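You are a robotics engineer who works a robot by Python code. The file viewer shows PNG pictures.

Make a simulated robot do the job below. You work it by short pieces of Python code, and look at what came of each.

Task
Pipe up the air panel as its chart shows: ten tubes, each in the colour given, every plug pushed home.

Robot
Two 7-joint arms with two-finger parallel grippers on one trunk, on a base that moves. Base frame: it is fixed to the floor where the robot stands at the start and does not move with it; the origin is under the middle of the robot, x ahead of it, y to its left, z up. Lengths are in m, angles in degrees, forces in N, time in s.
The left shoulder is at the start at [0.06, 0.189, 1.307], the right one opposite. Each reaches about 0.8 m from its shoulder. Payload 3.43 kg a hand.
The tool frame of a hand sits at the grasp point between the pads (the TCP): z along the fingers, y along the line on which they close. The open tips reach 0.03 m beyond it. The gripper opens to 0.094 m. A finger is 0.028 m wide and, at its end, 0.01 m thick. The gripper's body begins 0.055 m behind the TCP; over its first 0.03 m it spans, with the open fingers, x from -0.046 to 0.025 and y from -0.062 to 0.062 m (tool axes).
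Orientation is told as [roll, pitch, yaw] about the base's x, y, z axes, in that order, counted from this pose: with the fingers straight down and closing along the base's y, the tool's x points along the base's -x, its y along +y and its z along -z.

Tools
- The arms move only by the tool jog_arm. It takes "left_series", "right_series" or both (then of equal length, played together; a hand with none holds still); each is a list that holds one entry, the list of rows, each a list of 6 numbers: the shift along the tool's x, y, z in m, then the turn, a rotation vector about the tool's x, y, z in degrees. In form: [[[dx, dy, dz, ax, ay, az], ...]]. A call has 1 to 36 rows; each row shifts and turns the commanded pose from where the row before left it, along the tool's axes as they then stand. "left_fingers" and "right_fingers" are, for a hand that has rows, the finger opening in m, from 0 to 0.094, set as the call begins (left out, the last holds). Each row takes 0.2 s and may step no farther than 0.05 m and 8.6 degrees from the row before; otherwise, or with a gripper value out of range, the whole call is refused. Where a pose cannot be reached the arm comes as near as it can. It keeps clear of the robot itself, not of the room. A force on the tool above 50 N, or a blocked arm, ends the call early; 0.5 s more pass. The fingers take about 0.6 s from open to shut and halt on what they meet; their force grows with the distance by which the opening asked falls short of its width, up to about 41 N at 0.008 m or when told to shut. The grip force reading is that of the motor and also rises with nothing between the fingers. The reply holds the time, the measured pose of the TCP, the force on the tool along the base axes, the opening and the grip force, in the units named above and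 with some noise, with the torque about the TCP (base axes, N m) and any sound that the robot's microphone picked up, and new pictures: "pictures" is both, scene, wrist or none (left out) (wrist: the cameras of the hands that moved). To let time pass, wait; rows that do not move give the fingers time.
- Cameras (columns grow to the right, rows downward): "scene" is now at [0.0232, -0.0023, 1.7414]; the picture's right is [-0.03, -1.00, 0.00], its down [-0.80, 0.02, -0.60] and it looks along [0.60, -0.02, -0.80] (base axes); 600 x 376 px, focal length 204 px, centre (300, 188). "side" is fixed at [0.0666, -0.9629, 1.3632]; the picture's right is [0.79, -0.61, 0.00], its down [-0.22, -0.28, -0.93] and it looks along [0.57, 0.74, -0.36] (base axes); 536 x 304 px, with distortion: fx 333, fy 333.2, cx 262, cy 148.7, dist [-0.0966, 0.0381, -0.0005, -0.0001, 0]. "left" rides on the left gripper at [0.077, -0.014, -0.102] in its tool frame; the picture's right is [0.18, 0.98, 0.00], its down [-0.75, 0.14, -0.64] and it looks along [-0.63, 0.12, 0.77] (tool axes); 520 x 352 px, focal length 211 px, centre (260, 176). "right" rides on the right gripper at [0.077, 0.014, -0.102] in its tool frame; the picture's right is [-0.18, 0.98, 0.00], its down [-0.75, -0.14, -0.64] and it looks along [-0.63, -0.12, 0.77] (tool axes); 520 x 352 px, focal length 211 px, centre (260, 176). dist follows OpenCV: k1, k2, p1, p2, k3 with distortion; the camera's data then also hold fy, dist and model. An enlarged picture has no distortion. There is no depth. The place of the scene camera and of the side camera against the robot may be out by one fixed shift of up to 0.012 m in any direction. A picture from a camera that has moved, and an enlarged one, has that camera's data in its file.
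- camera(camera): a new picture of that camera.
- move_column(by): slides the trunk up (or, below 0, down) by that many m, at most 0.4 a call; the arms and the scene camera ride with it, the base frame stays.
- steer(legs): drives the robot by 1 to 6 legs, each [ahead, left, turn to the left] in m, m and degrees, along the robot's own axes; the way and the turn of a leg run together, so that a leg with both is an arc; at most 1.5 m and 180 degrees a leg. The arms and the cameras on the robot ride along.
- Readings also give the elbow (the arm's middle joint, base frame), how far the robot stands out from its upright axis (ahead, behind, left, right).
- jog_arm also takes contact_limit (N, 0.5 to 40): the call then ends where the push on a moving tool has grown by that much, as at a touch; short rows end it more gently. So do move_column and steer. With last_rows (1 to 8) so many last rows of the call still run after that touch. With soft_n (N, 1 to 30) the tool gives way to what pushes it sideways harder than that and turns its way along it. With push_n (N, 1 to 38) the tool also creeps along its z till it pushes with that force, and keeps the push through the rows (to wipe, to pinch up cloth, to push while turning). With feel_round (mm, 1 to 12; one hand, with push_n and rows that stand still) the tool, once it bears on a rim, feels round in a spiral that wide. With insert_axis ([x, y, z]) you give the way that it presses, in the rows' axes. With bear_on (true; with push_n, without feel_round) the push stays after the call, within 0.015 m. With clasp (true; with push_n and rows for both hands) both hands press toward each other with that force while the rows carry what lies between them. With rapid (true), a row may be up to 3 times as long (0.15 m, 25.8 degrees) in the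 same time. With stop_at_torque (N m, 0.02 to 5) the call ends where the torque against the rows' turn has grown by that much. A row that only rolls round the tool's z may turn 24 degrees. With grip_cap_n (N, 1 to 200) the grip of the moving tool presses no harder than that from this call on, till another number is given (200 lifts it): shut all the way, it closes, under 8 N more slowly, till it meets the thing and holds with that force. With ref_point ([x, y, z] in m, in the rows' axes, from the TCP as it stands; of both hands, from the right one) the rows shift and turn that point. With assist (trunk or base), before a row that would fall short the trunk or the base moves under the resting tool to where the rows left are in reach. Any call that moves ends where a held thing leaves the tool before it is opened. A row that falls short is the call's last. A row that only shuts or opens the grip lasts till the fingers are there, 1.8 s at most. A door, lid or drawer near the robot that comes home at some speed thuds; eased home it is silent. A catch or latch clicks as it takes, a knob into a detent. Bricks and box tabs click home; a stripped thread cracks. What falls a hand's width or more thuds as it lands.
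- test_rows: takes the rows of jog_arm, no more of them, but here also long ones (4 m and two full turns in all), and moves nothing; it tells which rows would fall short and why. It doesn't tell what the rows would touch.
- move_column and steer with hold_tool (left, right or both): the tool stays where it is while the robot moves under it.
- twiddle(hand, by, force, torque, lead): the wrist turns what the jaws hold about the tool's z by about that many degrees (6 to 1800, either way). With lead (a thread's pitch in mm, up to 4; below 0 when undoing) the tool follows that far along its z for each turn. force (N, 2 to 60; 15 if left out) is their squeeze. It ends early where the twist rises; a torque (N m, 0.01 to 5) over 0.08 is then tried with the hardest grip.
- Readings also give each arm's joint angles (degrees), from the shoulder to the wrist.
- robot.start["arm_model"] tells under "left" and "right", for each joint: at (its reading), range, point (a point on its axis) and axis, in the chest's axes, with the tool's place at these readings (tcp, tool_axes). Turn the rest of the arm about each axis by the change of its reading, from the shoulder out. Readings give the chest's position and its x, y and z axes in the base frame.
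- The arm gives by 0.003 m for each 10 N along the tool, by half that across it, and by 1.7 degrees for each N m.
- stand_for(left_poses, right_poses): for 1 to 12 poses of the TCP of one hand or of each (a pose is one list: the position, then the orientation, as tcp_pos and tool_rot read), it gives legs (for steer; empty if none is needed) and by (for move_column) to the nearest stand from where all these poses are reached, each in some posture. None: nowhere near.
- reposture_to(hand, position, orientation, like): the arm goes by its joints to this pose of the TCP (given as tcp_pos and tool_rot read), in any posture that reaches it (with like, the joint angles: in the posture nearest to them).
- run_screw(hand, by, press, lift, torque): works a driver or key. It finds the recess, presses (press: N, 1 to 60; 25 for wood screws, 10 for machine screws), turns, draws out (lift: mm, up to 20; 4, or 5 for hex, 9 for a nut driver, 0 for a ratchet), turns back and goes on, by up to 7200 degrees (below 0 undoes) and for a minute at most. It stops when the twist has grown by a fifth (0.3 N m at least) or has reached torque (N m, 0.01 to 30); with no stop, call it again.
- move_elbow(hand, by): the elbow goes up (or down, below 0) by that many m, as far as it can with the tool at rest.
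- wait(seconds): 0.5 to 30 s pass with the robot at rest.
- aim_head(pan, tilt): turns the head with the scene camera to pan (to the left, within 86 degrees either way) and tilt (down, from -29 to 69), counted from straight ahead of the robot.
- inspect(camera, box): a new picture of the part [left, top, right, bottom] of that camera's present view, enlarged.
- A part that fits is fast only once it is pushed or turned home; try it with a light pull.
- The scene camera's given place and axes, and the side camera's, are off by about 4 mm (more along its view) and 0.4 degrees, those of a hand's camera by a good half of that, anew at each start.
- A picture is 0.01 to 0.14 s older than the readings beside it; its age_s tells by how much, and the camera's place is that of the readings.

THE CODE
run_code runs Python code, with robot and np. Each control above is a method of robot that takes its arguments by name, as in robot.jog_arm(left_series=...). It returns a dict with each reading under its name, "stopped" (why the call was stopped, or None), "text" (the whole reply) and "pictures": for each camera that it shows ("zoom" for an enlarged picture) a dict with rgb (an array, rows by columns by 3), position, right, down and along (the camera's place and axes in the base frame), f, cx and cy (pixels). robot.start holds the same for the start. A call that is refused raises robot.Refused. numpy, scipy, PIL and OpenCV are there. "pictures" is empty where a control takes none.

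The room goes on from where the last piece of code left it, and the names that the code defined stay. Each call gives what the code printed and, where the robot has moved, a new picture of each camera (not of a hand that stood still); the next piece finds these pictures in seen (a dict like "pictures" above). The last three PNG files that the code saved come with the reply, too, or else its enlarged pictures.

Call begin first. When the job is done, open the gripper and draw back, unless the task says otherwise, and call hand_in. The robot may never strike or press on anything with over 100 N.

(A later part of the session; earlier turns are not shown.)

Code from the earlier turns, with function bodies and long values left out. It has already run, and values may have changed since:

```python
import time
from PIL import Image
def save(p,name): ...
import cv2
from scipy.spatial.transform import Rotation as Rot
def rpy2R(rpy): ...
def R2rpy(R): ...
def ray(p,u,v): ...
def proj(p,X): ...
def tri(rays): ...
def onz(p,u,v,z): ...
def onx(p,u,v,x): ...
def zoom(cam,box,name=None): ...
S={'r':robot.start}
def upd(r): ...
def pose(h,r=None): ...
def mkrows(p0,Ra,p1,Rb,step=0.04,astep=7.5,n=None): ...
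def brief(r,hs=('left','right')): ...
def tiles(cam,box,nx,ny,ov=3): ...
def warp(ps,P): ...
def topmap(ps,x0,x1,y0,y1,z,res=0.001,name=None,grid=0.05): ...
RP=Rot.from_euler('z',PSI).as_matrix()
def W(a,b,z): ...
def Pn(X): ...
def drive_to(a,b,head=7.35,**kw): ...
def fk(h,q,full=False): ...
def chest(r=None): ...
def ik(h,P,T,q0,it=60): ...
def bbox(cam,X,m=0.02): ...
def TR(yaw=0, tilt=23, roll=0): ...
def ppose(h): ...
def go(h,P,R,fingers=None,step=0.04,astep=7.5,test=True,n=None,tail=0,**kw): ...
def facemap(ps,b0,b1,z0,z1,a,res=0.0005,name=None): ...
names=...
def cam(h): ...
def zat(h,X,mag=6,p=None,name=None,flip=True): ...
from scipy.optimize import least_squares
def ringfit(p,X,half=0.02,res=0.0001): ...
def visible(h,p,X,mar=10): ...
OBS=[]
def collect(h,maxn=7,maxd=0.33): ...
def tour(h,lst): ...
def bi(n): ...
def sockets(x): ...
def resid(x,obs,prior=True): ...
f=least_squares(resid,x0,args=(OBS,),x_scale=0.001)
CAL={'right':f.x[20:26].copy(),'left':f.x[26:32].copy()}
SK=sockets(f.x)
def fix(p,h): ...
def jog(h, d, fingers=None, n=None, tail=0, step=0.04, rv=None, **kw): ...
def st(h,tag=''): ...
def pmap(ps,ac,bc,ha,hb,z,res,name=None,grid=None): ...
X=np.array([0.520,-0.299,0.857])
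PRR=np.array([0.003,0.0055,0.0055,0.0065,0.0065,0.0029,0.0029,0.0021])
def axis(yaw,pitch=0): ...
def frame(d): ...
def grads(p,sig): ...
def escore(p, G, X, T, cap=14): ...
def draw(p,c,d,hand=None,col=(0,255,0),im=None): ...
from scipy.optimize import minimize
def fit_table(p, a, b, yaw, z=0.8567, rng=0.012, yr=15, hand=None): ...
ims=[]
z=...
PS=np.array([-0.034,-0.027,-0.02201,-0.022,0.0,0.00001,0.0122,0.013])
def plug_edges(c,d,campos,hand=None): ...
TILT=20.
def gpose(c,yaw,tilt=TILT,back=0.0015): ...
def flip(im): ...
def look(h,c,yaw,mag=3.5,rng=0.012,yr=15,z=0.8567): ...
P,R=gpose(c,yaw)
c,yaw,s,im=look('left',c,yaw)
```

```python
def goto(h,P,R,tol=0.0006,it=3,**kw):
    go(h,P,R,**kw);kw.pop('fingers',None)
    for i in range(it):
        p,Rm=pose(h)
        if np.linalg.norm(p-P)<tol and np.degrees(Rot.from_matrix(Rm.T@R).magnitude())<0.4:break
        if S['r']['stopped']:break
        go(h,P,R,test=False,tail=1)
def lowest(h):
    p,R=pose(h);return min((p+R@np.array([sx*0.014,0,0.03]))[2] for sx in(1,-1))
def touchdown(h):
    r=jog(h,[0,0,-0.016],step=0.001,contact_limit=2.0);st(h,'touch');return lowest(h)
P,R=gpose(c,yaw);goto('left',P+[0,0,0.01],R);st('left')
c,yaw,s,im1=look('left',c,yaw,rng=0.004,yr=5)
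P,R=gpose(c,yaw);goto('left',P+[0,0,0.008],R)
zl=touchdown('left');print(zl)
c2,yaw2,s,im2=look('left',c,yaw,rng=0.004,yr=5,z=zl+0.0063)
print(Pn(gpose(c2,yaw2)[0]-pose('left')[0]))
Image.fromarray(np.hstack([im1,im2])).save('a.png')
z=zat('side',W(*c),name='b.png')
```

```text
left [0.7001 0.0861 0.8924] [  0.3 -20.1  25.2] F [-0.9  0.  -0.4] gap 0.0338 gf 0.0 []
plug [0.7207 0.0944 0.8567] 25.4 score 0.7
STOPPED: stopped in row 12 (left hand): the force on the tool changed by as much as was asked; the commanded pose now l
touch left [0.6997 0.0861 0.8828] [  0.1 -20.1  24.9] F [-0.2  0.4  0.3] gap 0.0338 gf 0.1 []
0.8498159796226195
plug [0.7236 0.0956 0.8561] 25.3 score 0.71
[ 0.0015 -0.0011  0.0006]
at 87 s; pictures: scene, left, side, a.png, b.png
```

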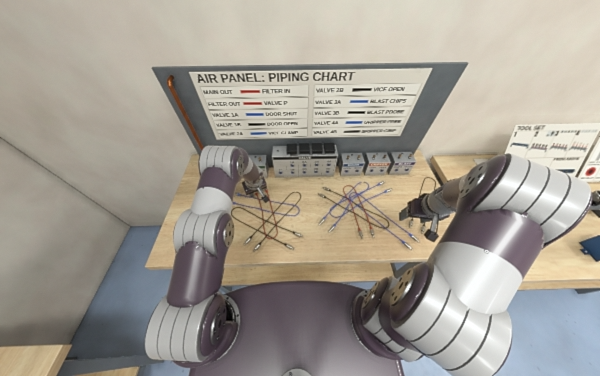

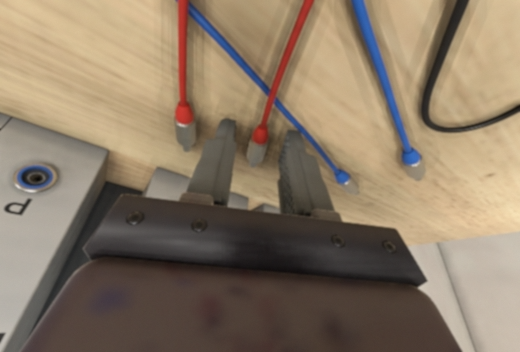

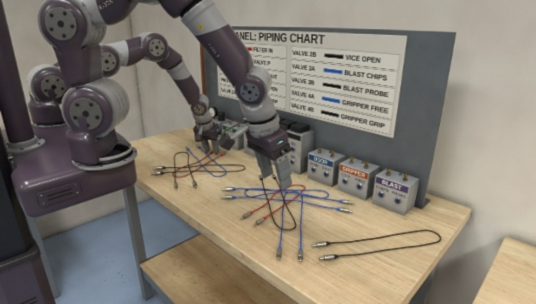

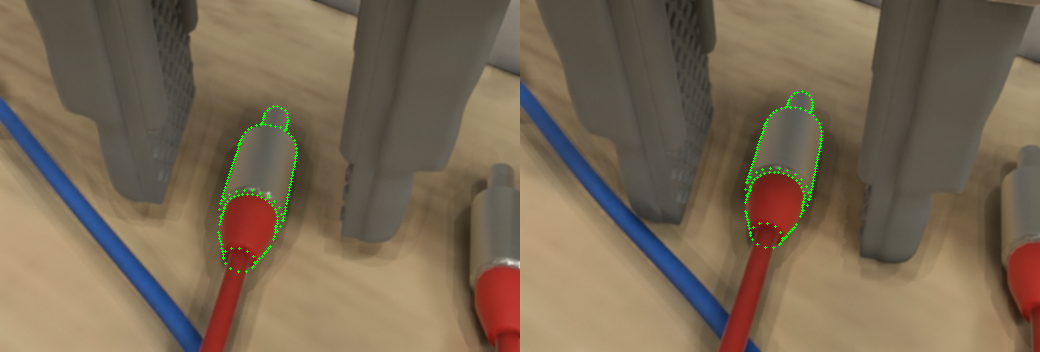

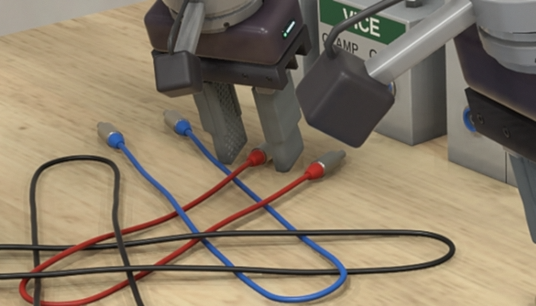

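```python
def settle(t=0.5): return upd(robot.wait(seconds=t))
settle();st('left');zl=lowest('left')
c2,yaw2,s,im1=look('left',c,yaw,rng=0.004,yr=5,z=zl+0.0063)
d=gpose(c2,yaw2)[0]-pose('left')[0];d[2]=0.0002;print(Pn(d))
jog('left',d,tail=1);st('left')
jog('left',[0,0,0],fingers=0.0,tail=5);st('left')
def inhand_nom(h):
    p,R=pose(h);t=np.radians(TILT)
    dt=np.array([-np.cos(t),0,np.sin(t)]);dn=np.array([np.sin(t),0,np.cos(t)])
    return p+R@(dt*(0.014*np.cos(t)+0.03*np.sin(t)+0.0015)+dn*(0.03*np.cos(t)+0.014*np.sin(t)-0.0063)),R@dt
def show_inhand(h):
    c,d=inhand_nom(h);p=fix(zat(h,c-d*0.01,mag=4),h);return flip(draw(p,c,d,hand=(*pose(h),0.013)))
im2=show_inhand('left')
jog('left',[0,0,0.033]);settle();st('left')
im3=show_inhand('left')
Image.fromarray(np.hstack([im1,im2,im3])).save('a.png')
z=zat('side',inhand_nom('left')[0],name='b.png')
```

```text
left [0.6997 0.0864 0.8829] [  0.1 -20.1  24.9] F [-0.  -1.  -1.1] gap 0.0338 gf 0.0 []
plug [0.7235 0.0954 0.8562] 25.3 score 0.71
[ 0.0013 -0.0017  0.0002]
 left [0.6992 0.0825 0.8827] [  0.1 -20.1  24.9] F [-0.3 -0.8 -0.3] gap 0.0338 gf 0.0 []
 left [0.6994 0.083  0.8828] [  0.1 -20.   24.9] F [ 0.6 -0.5  0.4] gap 0.0115 gf 41.2 []
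 left [0.6996 0.0827 0.916 ] [  0.1 -20.   24.9] F [ 0.1 -0.1  0.1] gap 0.0115 gf 41.1 []
at 91 s; pictures: scene, left, side, a.png, b.png
```

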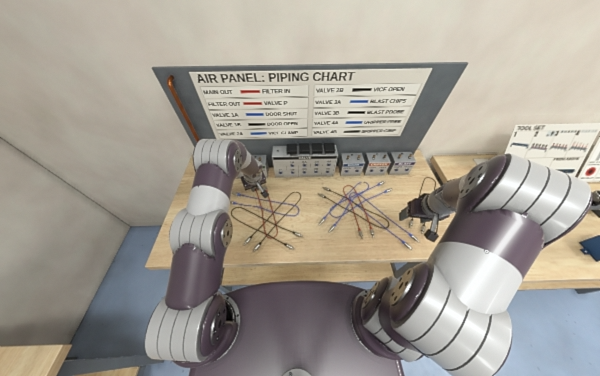

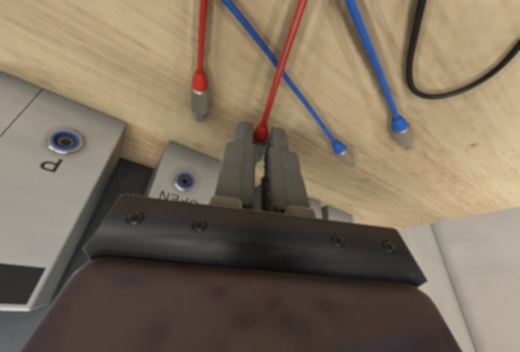

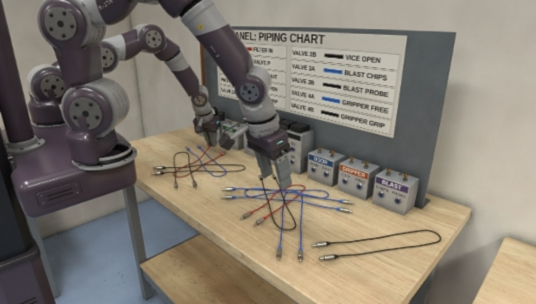

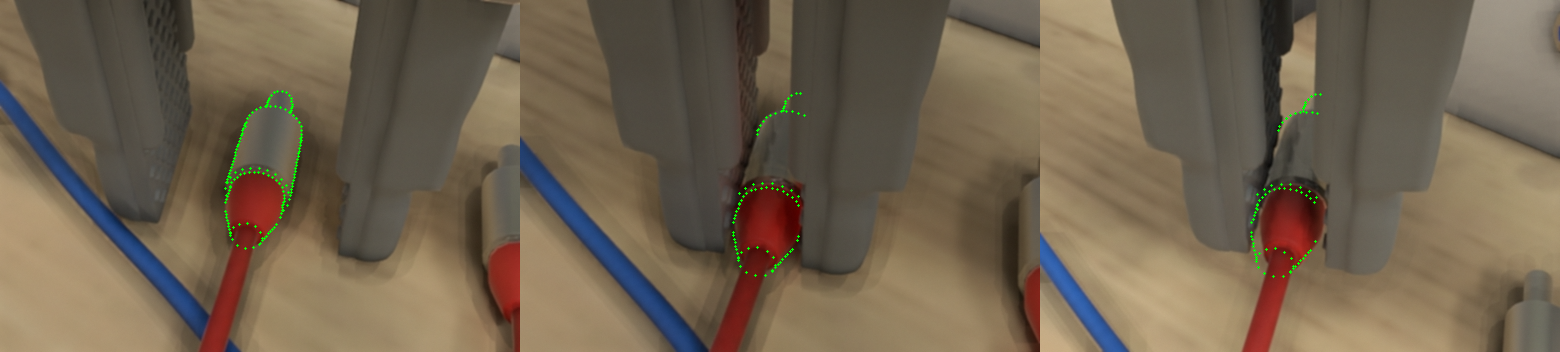

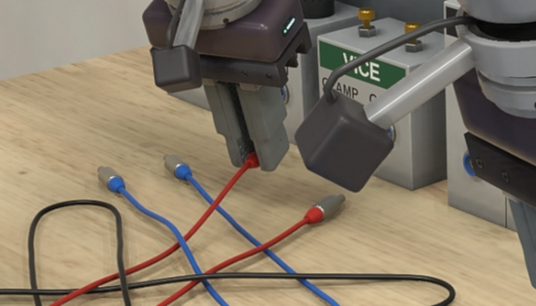

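```python
go('right',W(0.38,-0.62,1.12),TR(-20,10))
go('left',W(0.70,0.13,0.94),TR(-30,20));settle();st('left')
c,d=inhand_nom('left')
z=zat('side',c);im=cv2.resize(z['rgb'][92:212,188:348],None,fx=5,fy=5,interpolation=cv2.INTER_CUBIC)
Image.fromarray(im).save('a.png')
p=fix(zat('left',c-d*0.01,mag=5),'left')
Image.fromarray(np.hstack([flip(p['rgb']),flip(draw(p,c,d,hand=(*pose('left'),0.013)))])).save('b.png')
```

```text
left [0.6991 0.1313 0.9405] [ -0.1 -20.  -29.8] F [-1.  -0.3 -0.4] gap 0.0115 gf 41.3 []
at 95 s; pictures: scene, right, left, side, a.png, b.png
```

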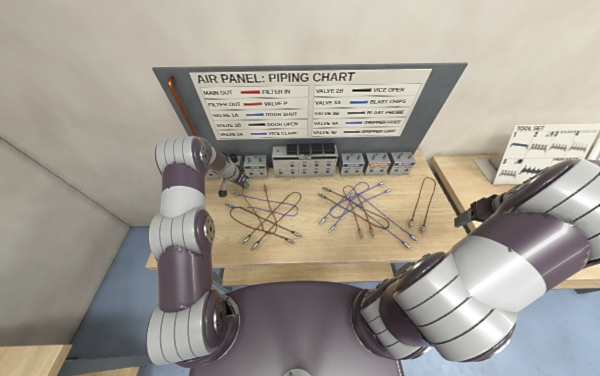

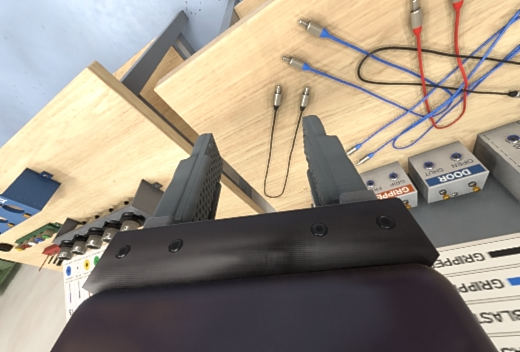

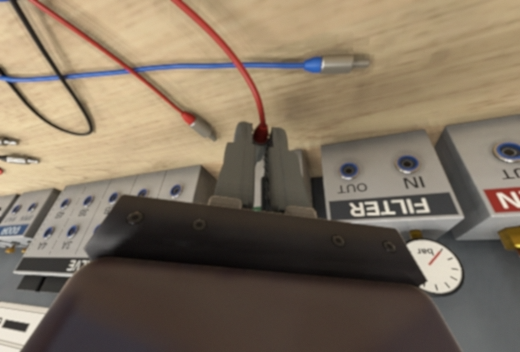

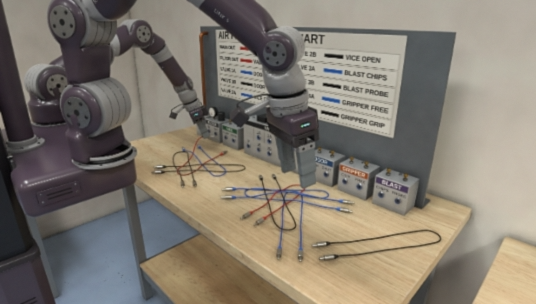

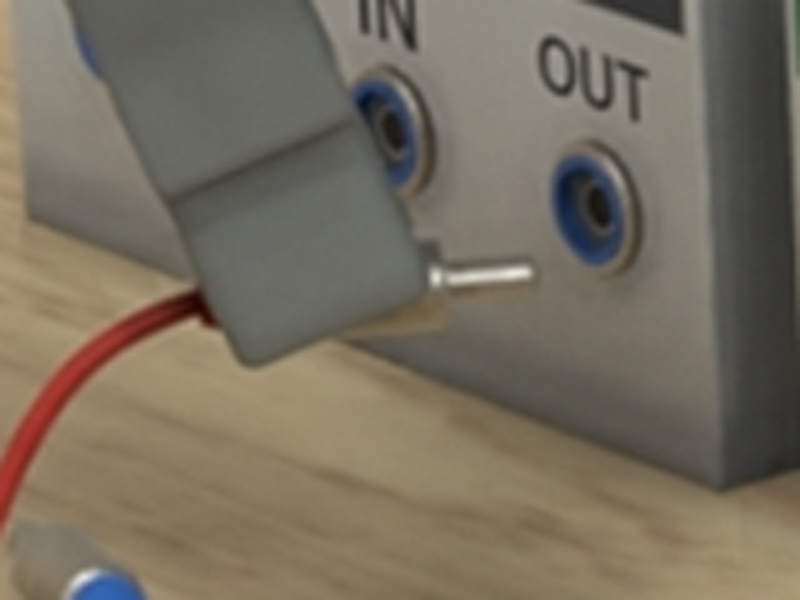

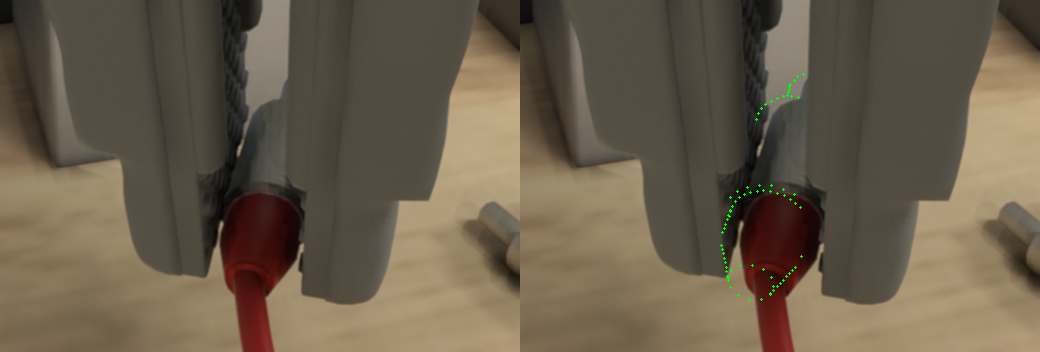

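```python
last=None
for o in OBS:
    k=tuple(o['P'])
    if k!=last: print(o['h'],((o['pos']-o['P'])@o['R']*1000).round(1),(o['C'][2]@o['R']).round(4))
    last=k
P,R=pose('left');pp=cam('left');print(((pp['position']-P)@R*1000).round(1),pp['along']@R)
def fit_hand(h,p=None,show=True):
    c0,d0=inhand_nom(h);P,R=pose(h)
    p=p or fix(zat(h,c0-d0*0.01,mag=5),h);B0=frame(d0);B0[:,1]=R[:,1]*np.sign(R[:,1]@B0[:,1]);B0[:,2]=np.cross(B0[:,0],B0[:,1])
    cp=np.array(p['position']);hand=(P,R,0.013)
    E,T=plug_edges(c0,d0,cp,hand)
    G=grads(p,2.5);g=np.arange(-0.004,0.0041,0.0003);off=np.stack(np.meshgrid([0.],g,g),-1).reshape(-1,3)@B0.T
    X=(E@frame(d0).T+c0)[None]+off[:,None];s=escore(p,G,X,np.broadcast_to(T@frame(d0).T,X.shape),cap=7);o0=off[s.argmax()]@B0*1000
    G=grads(p,1.5);piv=np.array([-0.02,0,0])
    def mk(x):
        Rr=B0@Rot.from_rotvec([0,-x[3]*2,x[4]*2],degrees=True).as_matrix();return c0+B0@(piv+np.array(x[:3])*0.001)-Rr@piv,Rr[:,0]
    def fn(x):
        c,d=mk(x);return -escore(p,G,(E@frame(d).T+c)[None],(T@frame(d).T)[None],cap=7)[0]+0.004*x[0]**2+0.002*x[3]**2+0.01*x[4]**2
    x0=np.r_[o0,0,0];o=minimize(fn,x0,method='Nelder-Mead',options=dict(initial_simplex=x0+np.vstack([np.zeros(5),np.eye(5)*0.5]),xatol=0.02,fatol=1e-4))
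    c,d=mk(o.x);tip=c+d*0.013
    print('inhand ax,lat,up(mm)',o.x[:3].round(1),'pitch,yaw',(o.x[3:]*2).round(1),'score',round(-o.fun,2),'tip off',((tip-c0-d0*0.013)@B0*1000).round(1))
    return (tip-P)@R,d@R,np.hstack([flip(p['rgb']),flip(draw(p,c,d,hand=(P+B0[:,1]*o.x[1]*0.001,R,0.013)))])
tip,dd,im=fit_hand('left');Image.fromarray(im).save('a.png')
```

```text
right [  74.5   13.3 -101.1] [-0.6299 -0.1176  0.7677]
right [  77.    12.9 -102.6] [-0.6319 -0.1191  0.7659]
right [  76.7   12.4 -103. ] [-0.6308 -0.1177  0.767 ]
right [  75.3   13.9 -102.6] [-0.6317 -0.1171  0.7664]
right [  77.4   14.7 -103.2] [-0.63   -0.1166  0.7678]
right [  76.4   14.  -102.5] [-0.6311 -0.1206  0.7663]
right [  77.5   12.9 -102.8] [-0.6312 -0.1158  0.767 ]
right [  76.8   12.2 -101.1] [-0.6302 -0.1169  0.7676]
right [  77.    13.4 -102.4] [-0.6318 -0.1187  0.7661]
left [  76.3  -15.  -101.5] [-0.6308  0.1203  0.7666]
left [  76.3  -15.7 -101.3] [-0.632   0.1167  0.7661]
left [  77.6  -15.3 -101. ] [-0.6319  0.1175  0.7662]
left [  75.8  -14.9 -100.3] [-0.6308  0.1174  0.767 ]
left [  76.8  -15.  -101.6] [-0.6327  0.1188  0.7651]
left [  74.1  -15.1 -102.3] [-0.6311  0.1228  0.766 ]
left [  76.2  -16.1 -101.2] [-0.6311  0.1176  0.7668]
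[  76.8  -15.9 -102.5] [-0.6297  0.1186  0.7678]
inhand ax,lat,up(mm) [ 1.2 -2.1 -1.3] pitch,yaw [0.6 0.6] score 0.83 tip off [ 1.2 -1.8 -0.9]
at 95 s; pictures: a.png
```

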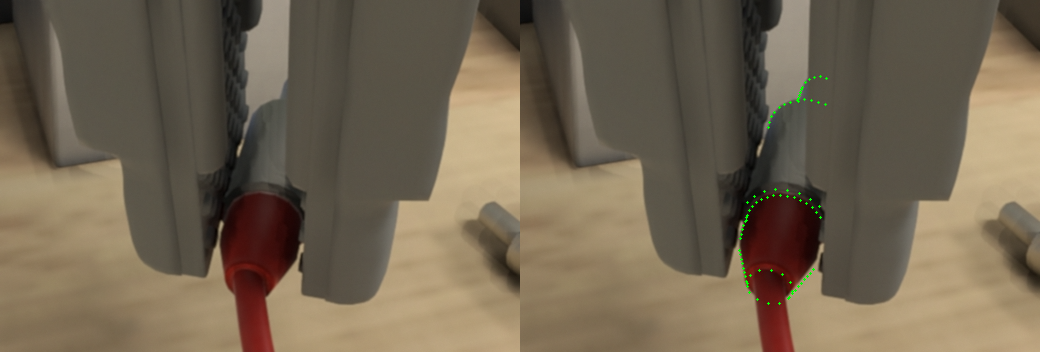

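```python
MNT={}
for h in('left','right'):
    oo=[o for o in OBS if o['h']==h]
    MNT[h]=(np.mean([(o['pos']-o['P'])@o['R'] for o in oo],0),Rot.from_matrix([o['R'].T@o['C'].T for o in oo]).mean().as_matrix())
    print(h,MNT[h][0])
for usep,user in[(0,0),(1,0),(0,1),(1,1)]:
    O2=[dict(o,pos=o['P']+o['R']@MNT[o['h']][0] if usep else o['pos'],C=(o['R']@MNT[o['h']][1]).T if user else o['C']) for o in OBS]
    f2=least_squares(resid,f.x,args=(O2,),x_scale=0.001);e=resid(f2.x,O2,False).reshape(-1,3)
    print(usep,user,'rms',np.sqrt((e**2).sum(1).mean()),f2.x[:4],f2.x[20:26],f2.x[26:])
```

```text
left [ 0.0762 -0.0153 -0.1014]
right [ 0.0765  0.0134 -0.1025]
0 0 rms 0.7515480103337813 [0.7995 0.0035 0.8896 0.9398] [-0.0004 -0.0024  0.0025 -0.0014  0.0036  0.0033] [ 0.0001 -0.0005 -0.0006  0.0012  0.0019 -0.0006]
1 0 rms 0.6249046602190814 [0.798  0.0011 0.8891 0.9391] [ 0.0012 -0.0019  0.002   0.0055  0.004   0.0014] [ 0.0031 -0.0023 -0.0011 -0.0013 -0.0013 -0.0039]
0 1 rms 0.6677869138427727 [0.7996 0.004  0.8904 0.9404] [ 0.0002 -0.0025  0.0018 -0.0044  0.0025  0.0035] [-0.0005  0.0011  0.0001  0.0053  0.0027 -0.0004]
1 1 rms 0.6415227925157875 [0.7982 0.0016 0.8899 0.9398] [ 0.0017 -0.002   0.0013  0.0025  0.0029  0.0015] [ 0.0026 -0.0007 -0.0003  0.0029 -0.0003 -0.0036]
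at 95 s; pictures: none, as the robot has not moved
```

```python
DONE={}
RR=0.00868
def fit_hand(h,prev=None):
    # result in the camera's frame
    c0,d0=inhand_nom(h);P,R=pose(h)
    p=fix(zat(h,c0-d0*0.01,mag=5),h);C=np.array([p['right'],p['down'],p['along']]);cp=np.array(p['position'])
    # nominal place, taken from the mean mount so that it is the same in every picture
    c=CAL[h];Cm=cv2.Rodrigues(c[3:])[0].T@MNT[h][1].T;pm=MNT[h][0]+MNT[h][1]@c[:3]
    Rt=C.T@Cm;Pt=cp-Rt@pm;c0=Pt+Rt@((c0-P)@R);d0=Rt@(d0@R);P,R=Pt,Rt
    B0=frame(d0);B0[:,1]=R[:,1]*np.sign(R[:,1]@B0[:,1]);B0[:,2]=np.cross(B0[:,0],B0[:,1])
    E,T=plug_edges(c0,d0,cp,(P,R,0.013))
    G=grads(p,2.5);g=np.arange(-0.004,0.0041,0.0003);off=np.stack(np.meshgrid([0.],g,g),-1).reshape(-1,3)@B0.T
    X=(E@frame(d0).T+c0)[None]+off[:,None];s=escore(p,G,X,np.broadcast_to(T@frame(d0).T,X.shape),cap=7);o0=off[s.argmax()]@B0*1000
    G=grads(p,1.5);piv=np.array([-0.02,0,0])
    def mk(x):
        Rr=B0@Rot.from_rotvec([0,-x[3]*2,x[4]*2],degrees=True).as_matrix();return c0+B0@(piv+np.array(x[:3])*0.001)-Rr@piv,Rr[:,0]
    def fn(x):
        c,d=mk(x);return -escore(p,G,(E@frame(d).T+c)[None],(T@frame(d).T)[None],cap=7)[0]+0.004*x[0]**2+0.004*(x[2])**2+0.002*x[3]**2+0.01*x[4]**2
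    best=None
    for pt in(0,-2,2):
        x0=np.r_[o0,pt,0];o=minimize(fn,x0,method='Nelder-Mead',options=dict(initial_simplex=x0+np.vstack([np.zeros(5),np.eye(5)*0.5]),xatol=0.02,fatol=1e-4))
        if best is None or o.fun<best.fun:best=o
    o=best;c,d=mk(o.x);tip=c+d*0.013
    print('inhand ax,lat,up(mm)',o.x[:3].round(1),'pitch,yaw',(o.x[3:]*2).round(1),'score',round(-o.fun,2),'tip off',((tip-c0-d0*0.013)@B0*1000).round(1))
    S['tip'+h]=C@(tip-cp);S['dir'+h]=C@d;S['x'+h]=o.x
    return np.hstack([flip(p['rgb']),flip(draw(p,c,d,hand=(P+B0[:,1]*o.x[1]*0.001,R,0.013)))])
def tipnow(h,p=None):
    p=fix(p or cam(h),h);C=np.array([p['right'],p['down'],p['along']]);return Pn(p['position']+C.T@S['tip'+h]),Pn(C.T@S['dir'+h])
def sock_off(h,name,maxd=0.125):
    p=cam(h);pf=fix(p,h);rows=[];used=[]
    for n in sorted(names,key=lambda n:np.linalg.norm(SK[n]-SK[name])):
        if n in DONE or np.linalg.norm(SK[n]-SK[name])>maxd:continue
        u,v=proj(pf,W(*SK[n]))
        if not(15<u<505 and 15<v<205-(u-260)*(0.13 if h=='right' else -0.13)):continue
        z=fix(zat(h,W(*SK[n]),p=p),h);f=ringfit(z,SK[n],half=0.016)
        if f is None or f[2]<62 or np.linalg.norm(f[0]-SK[n])>0.007:continue
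        o=Pn(z['position']);X=o+(f[0]-o)*RR/f[1];d=(f[0]-o)/np.linalg.norm(f[0]-o)
        rows.append((X-SK[n],d,n));used.append((n,((f[0]-SK[n])*1000).round(1)[1:],round(f[1]*1000,2)))
    A=np.eye(3)/0.002**2;b=np.zeros(3)
    for e,d,n in rows:
        Wm=(np.eye(3)-np.outer(d,d))/(0.0003 if n==name else 0.0005)**2+np.outer(d,d)/0.002**2;A=A+Wm;b+=Wm@e
    off=np.linalg.solve(A,b);print('rings',used,'off',(off*1000).round(1));return off,len(rows)
def ipose(name,gap,db=0,dz=0):
    t=np.radians(TILT);k=SK[name]
    return W(k[0]-gap-0.013-(0.014*np.cos(t)+0.03*np.sin(t)+0.0015),k[1]+db,k[2]+dz+0.03*np.cos(t)+0.014*np.sin(t)-0.0063),TR(0,TILT)
def aim(h,name):
    off,n=sock_off(h,name);tip,d=tipnow(h);e=SK[name]+off-tip
    print('to go (mm)',(e*1000).round(1),'dir',d.round(3));return e,n
h='left'
P,R=ipose('FOUT',0.015,db=-0.03);goto(h,P,R);settle();st(h)
im=fit_hand(h);Image.fromarray(im).save('a.png')
e,n=aim(h,'FOUT');print(Pn(pose(h)[0])+e)
P,R=ipose('FOUT',0.006);goto(h,P,R);settle();st(h)
im=fit_hand(h);Image.fromarray(im).save('b.png')
e,n=aim(h,'FOUT');print(Pn(pose(h)[0])+e)
z=zat('side',W(*SK['FOUT']),name='c.png')
```

```text
left [0.7469 0.1566 0.9163] [ -0.1 -19.5  -0.2] F [-0.3 -0.5 -1. ] gap 0.0115 gf 41.3 []
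inhand ax,lat,up(mm) [ 0.4 -1.7 -0.1] pitch,yaw [0.3 0.6] score 0.79 tip off [ 0.4 -1.3  0.1]
rings [('FIN', array([ 0.7, -0.4]), np.float64(8.65)), ('VCLAMP', array([-0.4, -0.5]), np.float64(8.63)), ('VOPEN', array([-0.8, -0.6]), np.float64(8.69))] off [-0.7 -0.1 -0.1]
to go (mm) [15.3 32.2 -0.2] dir [ 1.     0.005 -0.004]
[0.7622 0.1888 0.9161]
 left [0.7561 0.1867 0.916 ] [ -0.2 -19.8   0.2] F [-0.4  0.2 -1.1] gap 0.0115 gf 40.5 []
inhand ax,lat,up(mm) [ 1.3 -1.7 -0.8] pitch,yaw [0.9 0.2] score 0.84 tip off [ 1.3 -1.5 -0.3]
rings [('FIN', array([ 0.9, -0.6]), np.float64(8.66)), ('VCLAMP', array([-0.8, -0.7]), np.float64(8.72)), ('VOPEN', array([-1.4, -0.8]), np.float64(8.75))] off [-1.4 -0.1  0.2]
to go (mm) [5.4 1.3 0.4] dir [1.    0.005 0.01 ]
[0.7615 0.188  0.9164]
at 103 s; pictures: scene, left, side, a.png, b.png, c.png
```

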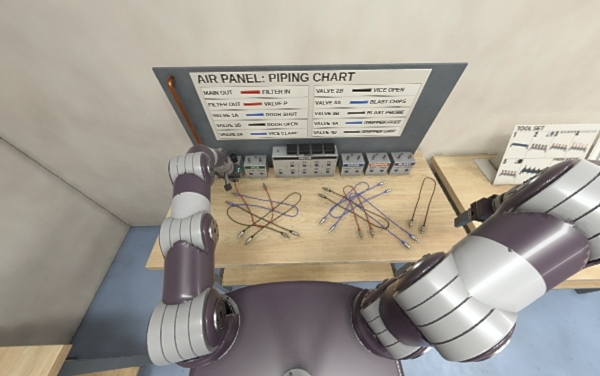

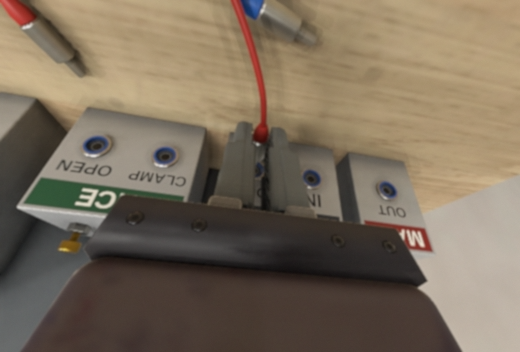

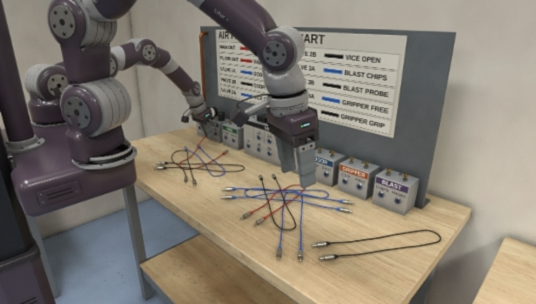

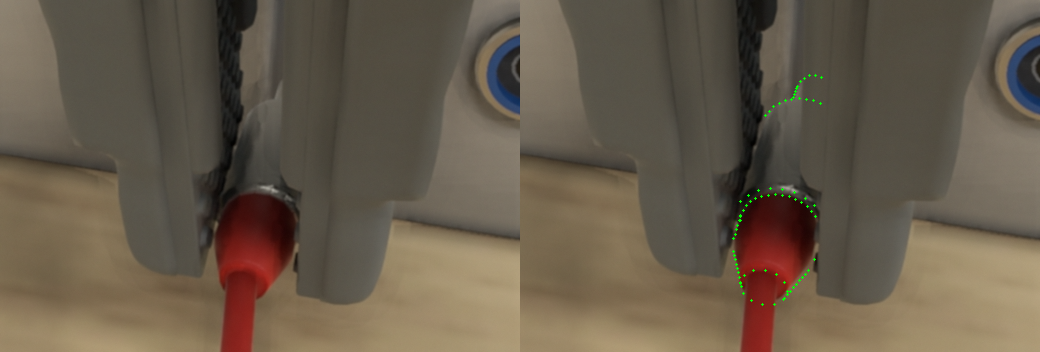

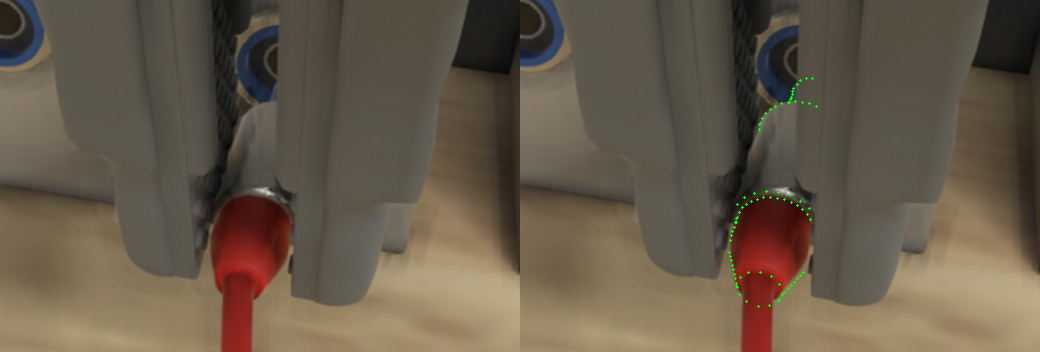

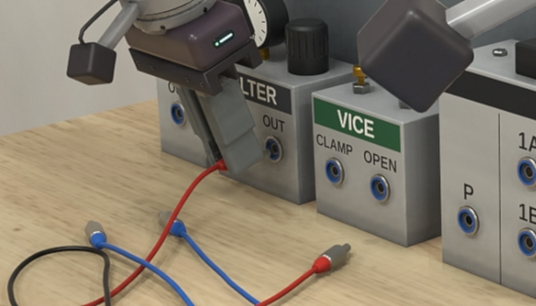

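```python
P0=W(0.7615,0.1882,0.9163)
goto(h,P0-axis(0)*0.003,TR(0,TILT),tol=0.0004);settle();st(h)
e,n=aim(h,'FOUT')
def extra(r): return [l for l in r['text'].split('\n') if not any(l.startswith(k) for k in('clock','left','right','trunk','robot x','stands','chest','head pan'))]
for i in range(10):
    r=jog(h,axis(0)*0.002,n=1,tail=2);st(h);
    if extra(r):print(extra(r))
    F=Pn(r[h+'_wrist_force'])
    if np.linalg.norm(F)>12:break
z=zat('side',W(*SK['FOUT']),name='c.png');z=zat(h,W(*SK['FOUT']),mag=4,name='a.png')
```

```text
left [0.7565 0.1889 0.9141] [ -0.2 -20.    0.3] F [ 0.2 -0.3 -0.2] gap 0.0115 gf 41.1 []
rings [('VCLAMP', array([ 0.8, -0.6]), np.float64(8.67)), ('VOPEN', array([ 0.5, -0.6]), np.float64(8.7))] off [-0.2  0.8 -0.5]
to go (mm) [ 5.3 -0.9  1.4] dir [1.    0.007 0.016]
 left [0.7591 0.1896 0.914 ] [ -0.2 -20.    0.3] F [-0.2 -0.3  0.5] gap 0.0115 gf 41.0 []
 left [0.7611 0.1892 0.9151] [ -0.2 -20.    0.3] F [ 0.3  0.2 -1. ] gap 0.0115 gf 40.8 []
 left [0.7629 0.1894 0.9147] [ -0.2 -20.    0.1] F [ 0.  -0.7 -0.7] gap 0.0115 gf 41.5 []
 left [0.7631 0.1896 0.9148] [ -0.2 -19.7   0.3] F [-5.  -1.2  0.1] gap 0.0115 gf 40.6 []
 left [0.7632 0.1895 0.9149] [ -0.2 -19.5   0.3] F [-10.2   1.    1.9] gap 0.0115 gf 40.7 []
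 left [0.7634 0.1894 0.915 ] [  0.3 -19.4   0.1] F [-13.7   0.9   1.3] gap 0.0115 gf 41.0 []
at 110 s; pictures: scene, left, side, c.png, a.png
```

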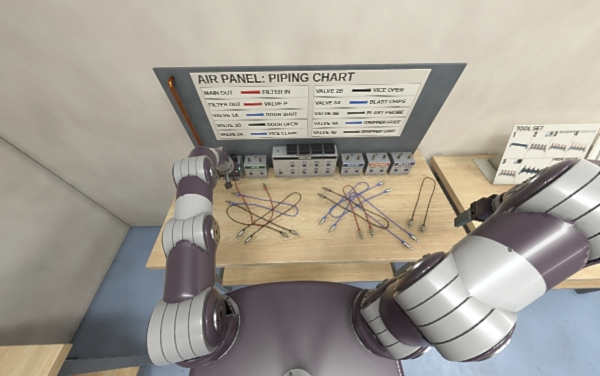

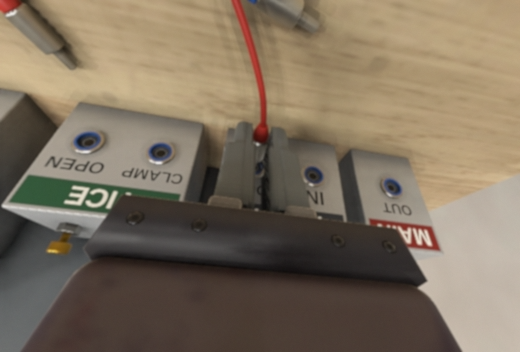

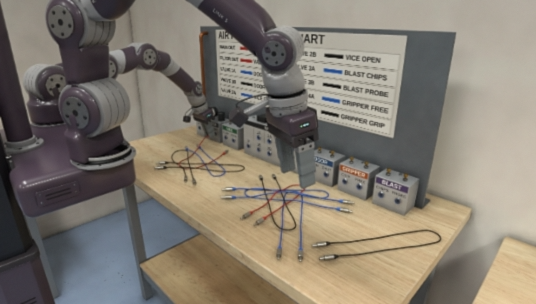

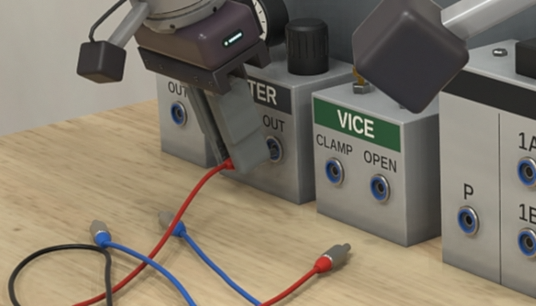

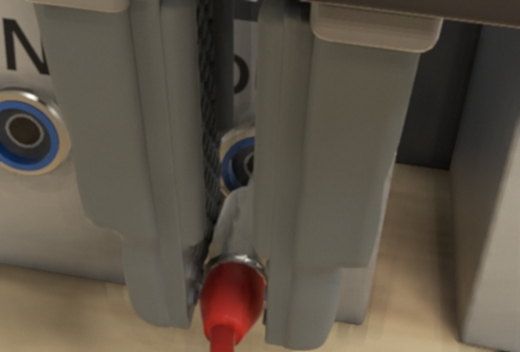

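```python
import io,contextlib
def quiet(fn,*a,**k):
    with contextlib.redirect_stdout(io.StringIO()): return fn(*a,**k)
e,n=aim(h,'FOUT')
jog(h,-axis(0)*0.012,tail=2);settle();st(h)
im=fit_hand(h)
cmd=np.zeros(3)
def log(tag):
    e,n=quiet(aim,h,'FOUT');pc=tipnow(h)[0];r=S['r']
    print(tag,'cmd',(cmd*1000).round(1),'tcp',((Pn(pose(h)[0])-Pn(P0))*1000).round(1),'camtip',((pc-SK['FOUT'])*1000).round(1),'vis',(-e*1000).round(1),n,r[h+'_joint angles'],r['chest position'])
log('0')
for d in [(0,0,0),(0,0,0),(0,0,1),(0,0,1),(0,0,-1),(0,0,-1),(0,-1,0),(0,-1,0),(0,1,0),(0,1,0),(-2,0,0),(2,0,0),(0,0,0)]:
    d=np.array(d)*0.001;cmd+=d;jog(h,RP@d,n=1,tail=2);settle();log('')
```

```text
rings [('FIN', array([-0.1,  0.3]), np.float64(8.58)), ('VCLAMP', array([-0.6,  0.2]), np.float64(8.64)), ('VOPEN', array([-0.8,  0.1]), np.float64(8.69))] off [-0.1 -0.4  0.3]
to go (mm) [-2.3 -0.1  2.3] dir [1.    0.004 0.004]
 left [0.7581 0.1894 0.9152] [  0.2 -20.3  -0. ] F [-0.1  0.5  0.2] gap 0.0115 gf 40.7 []
inhand ax,lat,up(mm) [ 1.  -1.6 -0.7] pitch,yaw [0.7 0.3] score 0.85 tip off [ 1.  -1.5 -0.3]
0 cmd [0. 0. 0.] tcp [-3.4  1.2 -1.1] camtip [-4.   0.7 -1.3] vis [-4.   0.5 -1.3] 3 [10.6, 77.5, -8.7, 65.2, 7.6, 26.2, -16.6] [0.1123, -0.0827, 1.2124]
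 cmd [0. 0. 0.] tcp [-3.4  1.2 -1.2] camtip [-4.   0.7 -1.3] vis [-4.1  0.7 -1.4] 3 [10.6, 77.5, -8.7, 65.2, 7.6, 26.2, -16.6] [0.1123, -0.0827, 1.2124]
 cmd [0. 0. 0.] tcp [-3.3  1.2 -1.2] camtip [-4.   0.7 -1.3] vis [-4.1  0.8 -1.4] 3 [10.6, 77.5, -8.7, 65.2, 7.6, 26.2, -16.6] [0.1124, -0.0827, 1.2124]
 cmd [0. 0. 1.] tcp [-4.   0.5  0.7] camtip [-4.   0.9 -1.9] vis [-4.   0.3 -0.5] 3 [10.5, 77.4, -8.7, 65.3, 7.6, 26.2, -16.5] [0.1124, -0.0827, 1.2124]
 cmd [0. 0. 2.] tcp [-4.   0.   0.8] camtip [-5.2  0.8  0.1] vis [-4.9  0.   0.6] 3 [10.5, 77.0, -8.6, 65.8, 7.6, 26.0, -16.5] [0.1124, -0.0827, 1.2124]
 cmd [0. 0. 1.] tcp [-4.9 -0.9 -0.2] camtip [-4.2  0.7 -0.4] vis [-4.9 -0.4 -0.5] 3 [10.5, 77.1, -8.5, 65.7, 7.6, 25.9, -16.5] [0.1124, -0.0827, 1.2124]
 cmd [0. 0. 0.] tcp [-4.2 -0.8 -2.4] camtip [-5.  -0.6 -1.8] vis [-4.8 -0.8 -1.5] 3 [10.4, 77.2, -8.5, 65.6, 7.6, 25.9, -16.4] [0.1124, -0.0827, 1.2124]
 cmd [ 0. -1.  0.] tcp [-4.3 -0.8 -2.4] camtip [-5.  -0.6 -1.8] vis [-4.8 -0.8 -1.5] 3 [10.4, 77.2, -8.5, 65.6, 7.6, 25.9, -16.4] [0.1124, -0.0827, 1.2124]
 cmd [ 0. -2.  0.] tcp [-5.4 -1.1 -1.9] camtip [-5.7 -1.6 -2. ] vis [-5.  -2.3 -1.6] 3 [10.3, 77.2, -8.5, 65.6, 7.5, 25.8, -16.2] [0.1124, -0.0827, 1.2124]
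 cmd [ 0. -1.  0.] tcp [-5.3 -0.9 -1.9] camtip [-5.3 -0.9 -2.4] vis [-5.2 -1.4 -1.7] 3 [10.4, 77.1, -8.4, 65.7, 7.6, 25.7, -16.4] [0.1124, -0.0827, 1.2124]
 cmd [0. 0. 0.] tcp [-4.6  0.  -1.8] camtip [-5.5 -0.2 -1.1] vis [-5.4  0.6 -1.4] 2 [10.5, 77.2, -8.4, 65.6, 7.7, 25.8, -16.6] [0.1124, -0.0827, 1.2124]
 cmd [-2.  0.  0.] tcp [-7.4 -0.4 -1.6] camtip [-7.6  1.1 -2.1] vis [-7.5  1.  -1.2] 2 [10.6, 76.8, -8.2, 66.3, 7.9, 25.4, -16.9] [0.1124, -0.0827, 1.2124]
 cmd [0. 0. 0.] tcp [-5.  -0.  -1.4] camtip [-5.8  0.6 -1.8] vis [-5.   0.1 -1.6] 3 [10.5, 77.2, -8.4, 65.5, 7.6, 25.9, -16.6] [0.1124, -0.0827, 1.2124]
 cmd [0. 0. 0.] tcp [-5.1 -0.  -1.4] camtip [-5.8  0.6 -1.8] vis [-5.1  0.1 -1.6] 3 [10.5, 77.2, -8.4, 65.5, 7.6, 25.9, -16.6] [0.1124, -0.0827, 1.2124]
at 126 s; pictures: scene, left, side, 479_zoom.png, 480_zoom.png, 481_zoom.png
```

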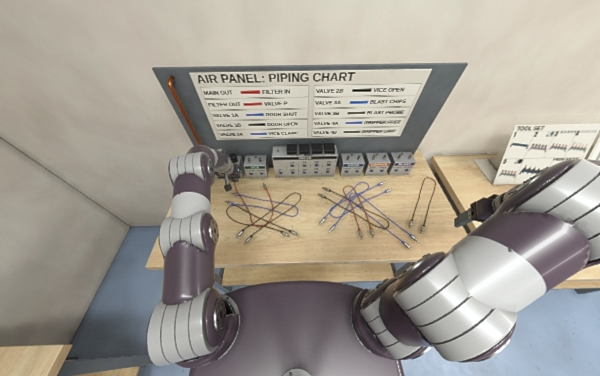

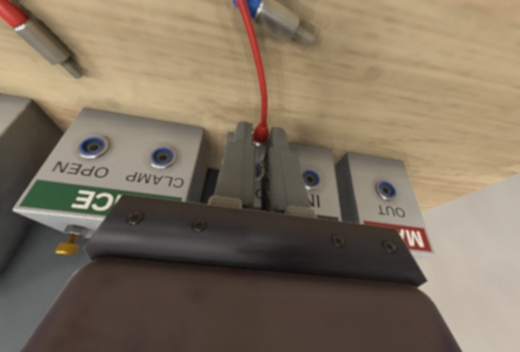

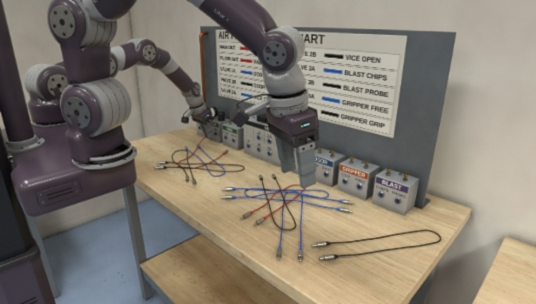

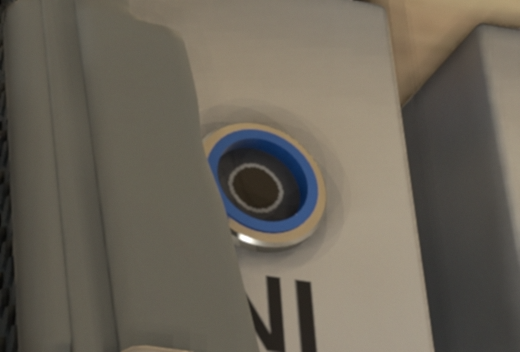

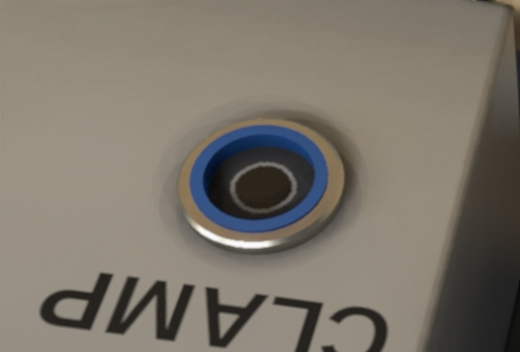

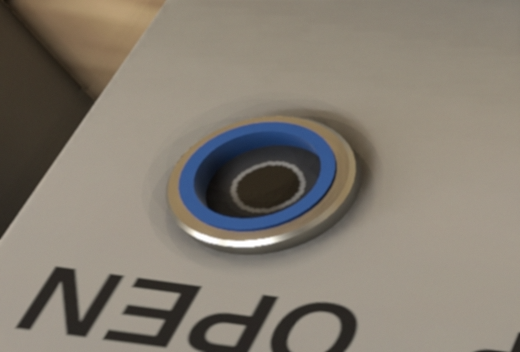

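```python
def servo(h,name,gap=0.002,tol=0.00035,it=5):
    for i in range(it):
        e,n=quiet(aim,h,name);print('servo',(e*1000).round(1),n)
        if n==0: return None
        d=e-np.array([gap,0,0])
        if np.hypot(d[1],d[2])<tol and abs(d[0])<0.002:return e
        jog(h,RP@d,n=max(1,int(np.ceil(np.linalg.norm(d)/0.01))),tail=1);settle()
    return e
e=servo(h,'FOUT')
for i in range(10):
    r=jog(h,axis(0)*0.002,n=1,tail=2);st(h);
    if extra(r):print(extra(r))
    F=Pn(r[h+'_wrist_force'])
    if np.linalg.norm(F)>12:break
e,n=aim(h,'FOUT')
z=zat('side',W(*SK['FOUT']),name='c.png');z=zat(h,W(*SK['FOUT']),mag=4,name='a.png')
```

```text
servo [ 5.1 -0.1  1.6] 3
servo [1.9 0.5 0.9] 3
servo [1.8 0.4 0.8] 3
servo [ 2.9 -0.5 -1.8] 3
servo [1.6 0.5 0.7] 3
 left [0.7609 0.1892 0.917 ] [  0.2 -20.3   0.1] F [ 0.  -0.5 -0.3] gap 0.0115 gf 41.0 []
 left [0.762  0.1891 0.9172] [  0.2 -20.2   0.1] F [-0.4 -0.7 -0.4] gap 0.0115 gf 40.8 []
 left [0.7654 0.1888 0.916 ] [  0.2 -20.1  -0.1] F [-2.2 -0.5  1.9] gap 0.0115 gf 40.4 []
 left [0.7673 0.1894 0.9169] [  0.2 -19.9   0.1] F [-3.8 -1.3  0.8] gap 0.0115 gf 41.0 []
 left [0.7677 0.1896 0.9168] [  0.2 -19.8   0.1] F [-4.6 -1.6 -0.5] gap 0.0115 gf 41.4 []
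 left [0.7707 0.1889 0.916 ] [  0.2 -19.9   0.1] F [-5.5 -1.2  0.8] gap 0.0115 gf 41.4 []
 left [0.7702 0.1889 0.9176] [  0.3 -19.6  -0.1] F [-7.  -1.1 -0.4] gap 0.0115 gf 40.8 []
 left [0.7708 0.189  0.9176] [  0.2 -19.6  -0.1] F [-10.1  -1.4   1.4] gap 0.0115 gf 41.1 []
 left [0.7734 0.1891 0.9164] [  0.3 -19.6   0.1] F [-12.7   0.3   3.3] gap 0.0115 gf 40.9 []
rings [('FIN', array([1.8, 0.4]), np.float64(8.58)), ('VCLAMP', array([1.4, 0.4]), np.float64(8.64)), ('VOPEN', array([1.4, 0.4]), np.float64(8.68))] off [-0.   1.5  0.4]
to go (mm) [-10.6  -0.6  -0.3] dir [1.    0.007 0.006]
at 138 s; pictures: scene, left, side, c.png, a.png
```

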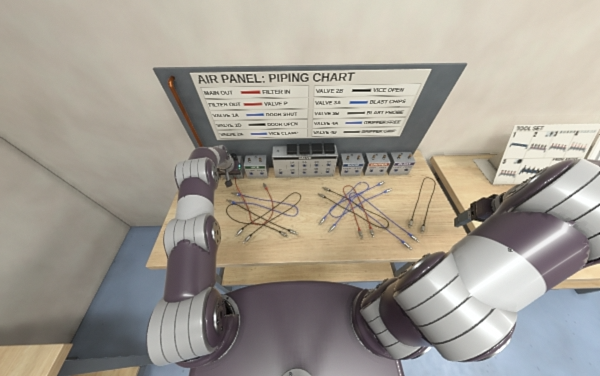

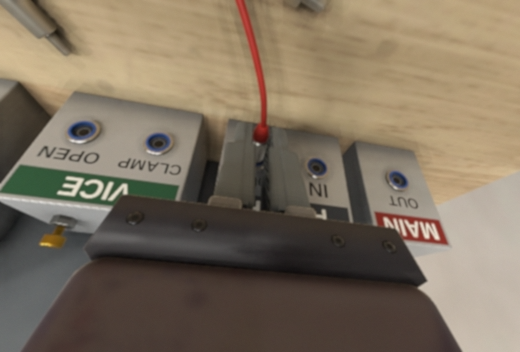

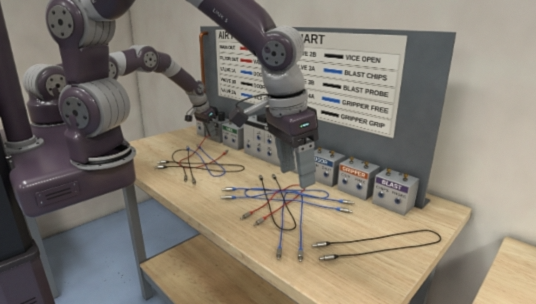

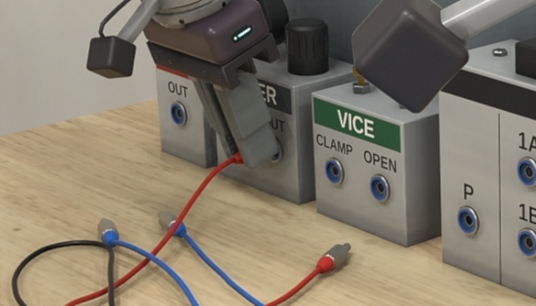

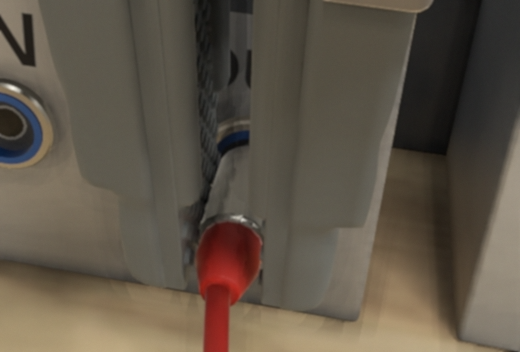

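```python
for i in range(8):
    r=jog(h,axis(0)*0.0015,n=1,tail=2);st(h);e,n=quiet(aim,h,'FOUT');print('   ',(e*1000).round(1),extra(r))
    F=Pn(r[h+'_wrist_force'])
    if np.linalg.norm(F)>24:break
im=fit_hand(h);Image.fromarray(im).save('a.png')
z=zat('side',W(*SK['FOUT']),name='c.png')
```

```text
left [0.7746 0.1889 0.9163] [  0.2 -19.4  -0. ] F [-10.7   1.1   1.2] gap 0.0115 gf 40.9 ['heard: snap']
    [-13.3  -0.5  -0.3] ['heard: snap']
 left [0.7757 0.1892 0.9174] [  0.3 -19.4  -0. ] F [-11.9   0.6   1.2] gap 0.0115 gf 41.1 []
    [-14.8  -0.5  -0.4] []
 left [0.7758 0.1892 0.9175] [  0.2 -19.2   0.1] F [-15.3   0.2   1.5] gap 0.0115 gf 40.9 []
    [-14.8  -0.5  -0.3] []
 left [0.7759 0.1893 0.9175] [  0.1 -19.2  -0. ] F [-16.5  -0.5   2.7] gap 0.0115 gf 41.0 []
    [-14.8  -0.5  -0.1] []
 left [0.776  0.1893 0.9174] [ -0.  -19.    0.1] F [-18.7  -1.1   1.3] gap 0.0115 gf 41.2 []
    [-15.   -0.5   0.1] []
 left [0.7762 0.1894 0.9174] [  0.1 -18.6  -0. ] F [-23.7  -0.8   2.5] gap 0.0115 gf 40.8 []
    [-15.1  -0.5   0.3] []
 left [0.7772 0.1895 0.9177] [  0.  -18.5  -0. ] F [-25.3  -0.4   3. ] gap 0.0115 gf 41.3 []
    [-15.2  -0.6   0.4] []
inhand ax,lat,up(mm) [ 0.5 -1.5 -0.8] pitch,yaw [-0.6  1.1] score 0.8 tip off [ 0.5 -0.9 -1.2]
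at 143 s; pictures: scene, left, side, a.png, c.png
```

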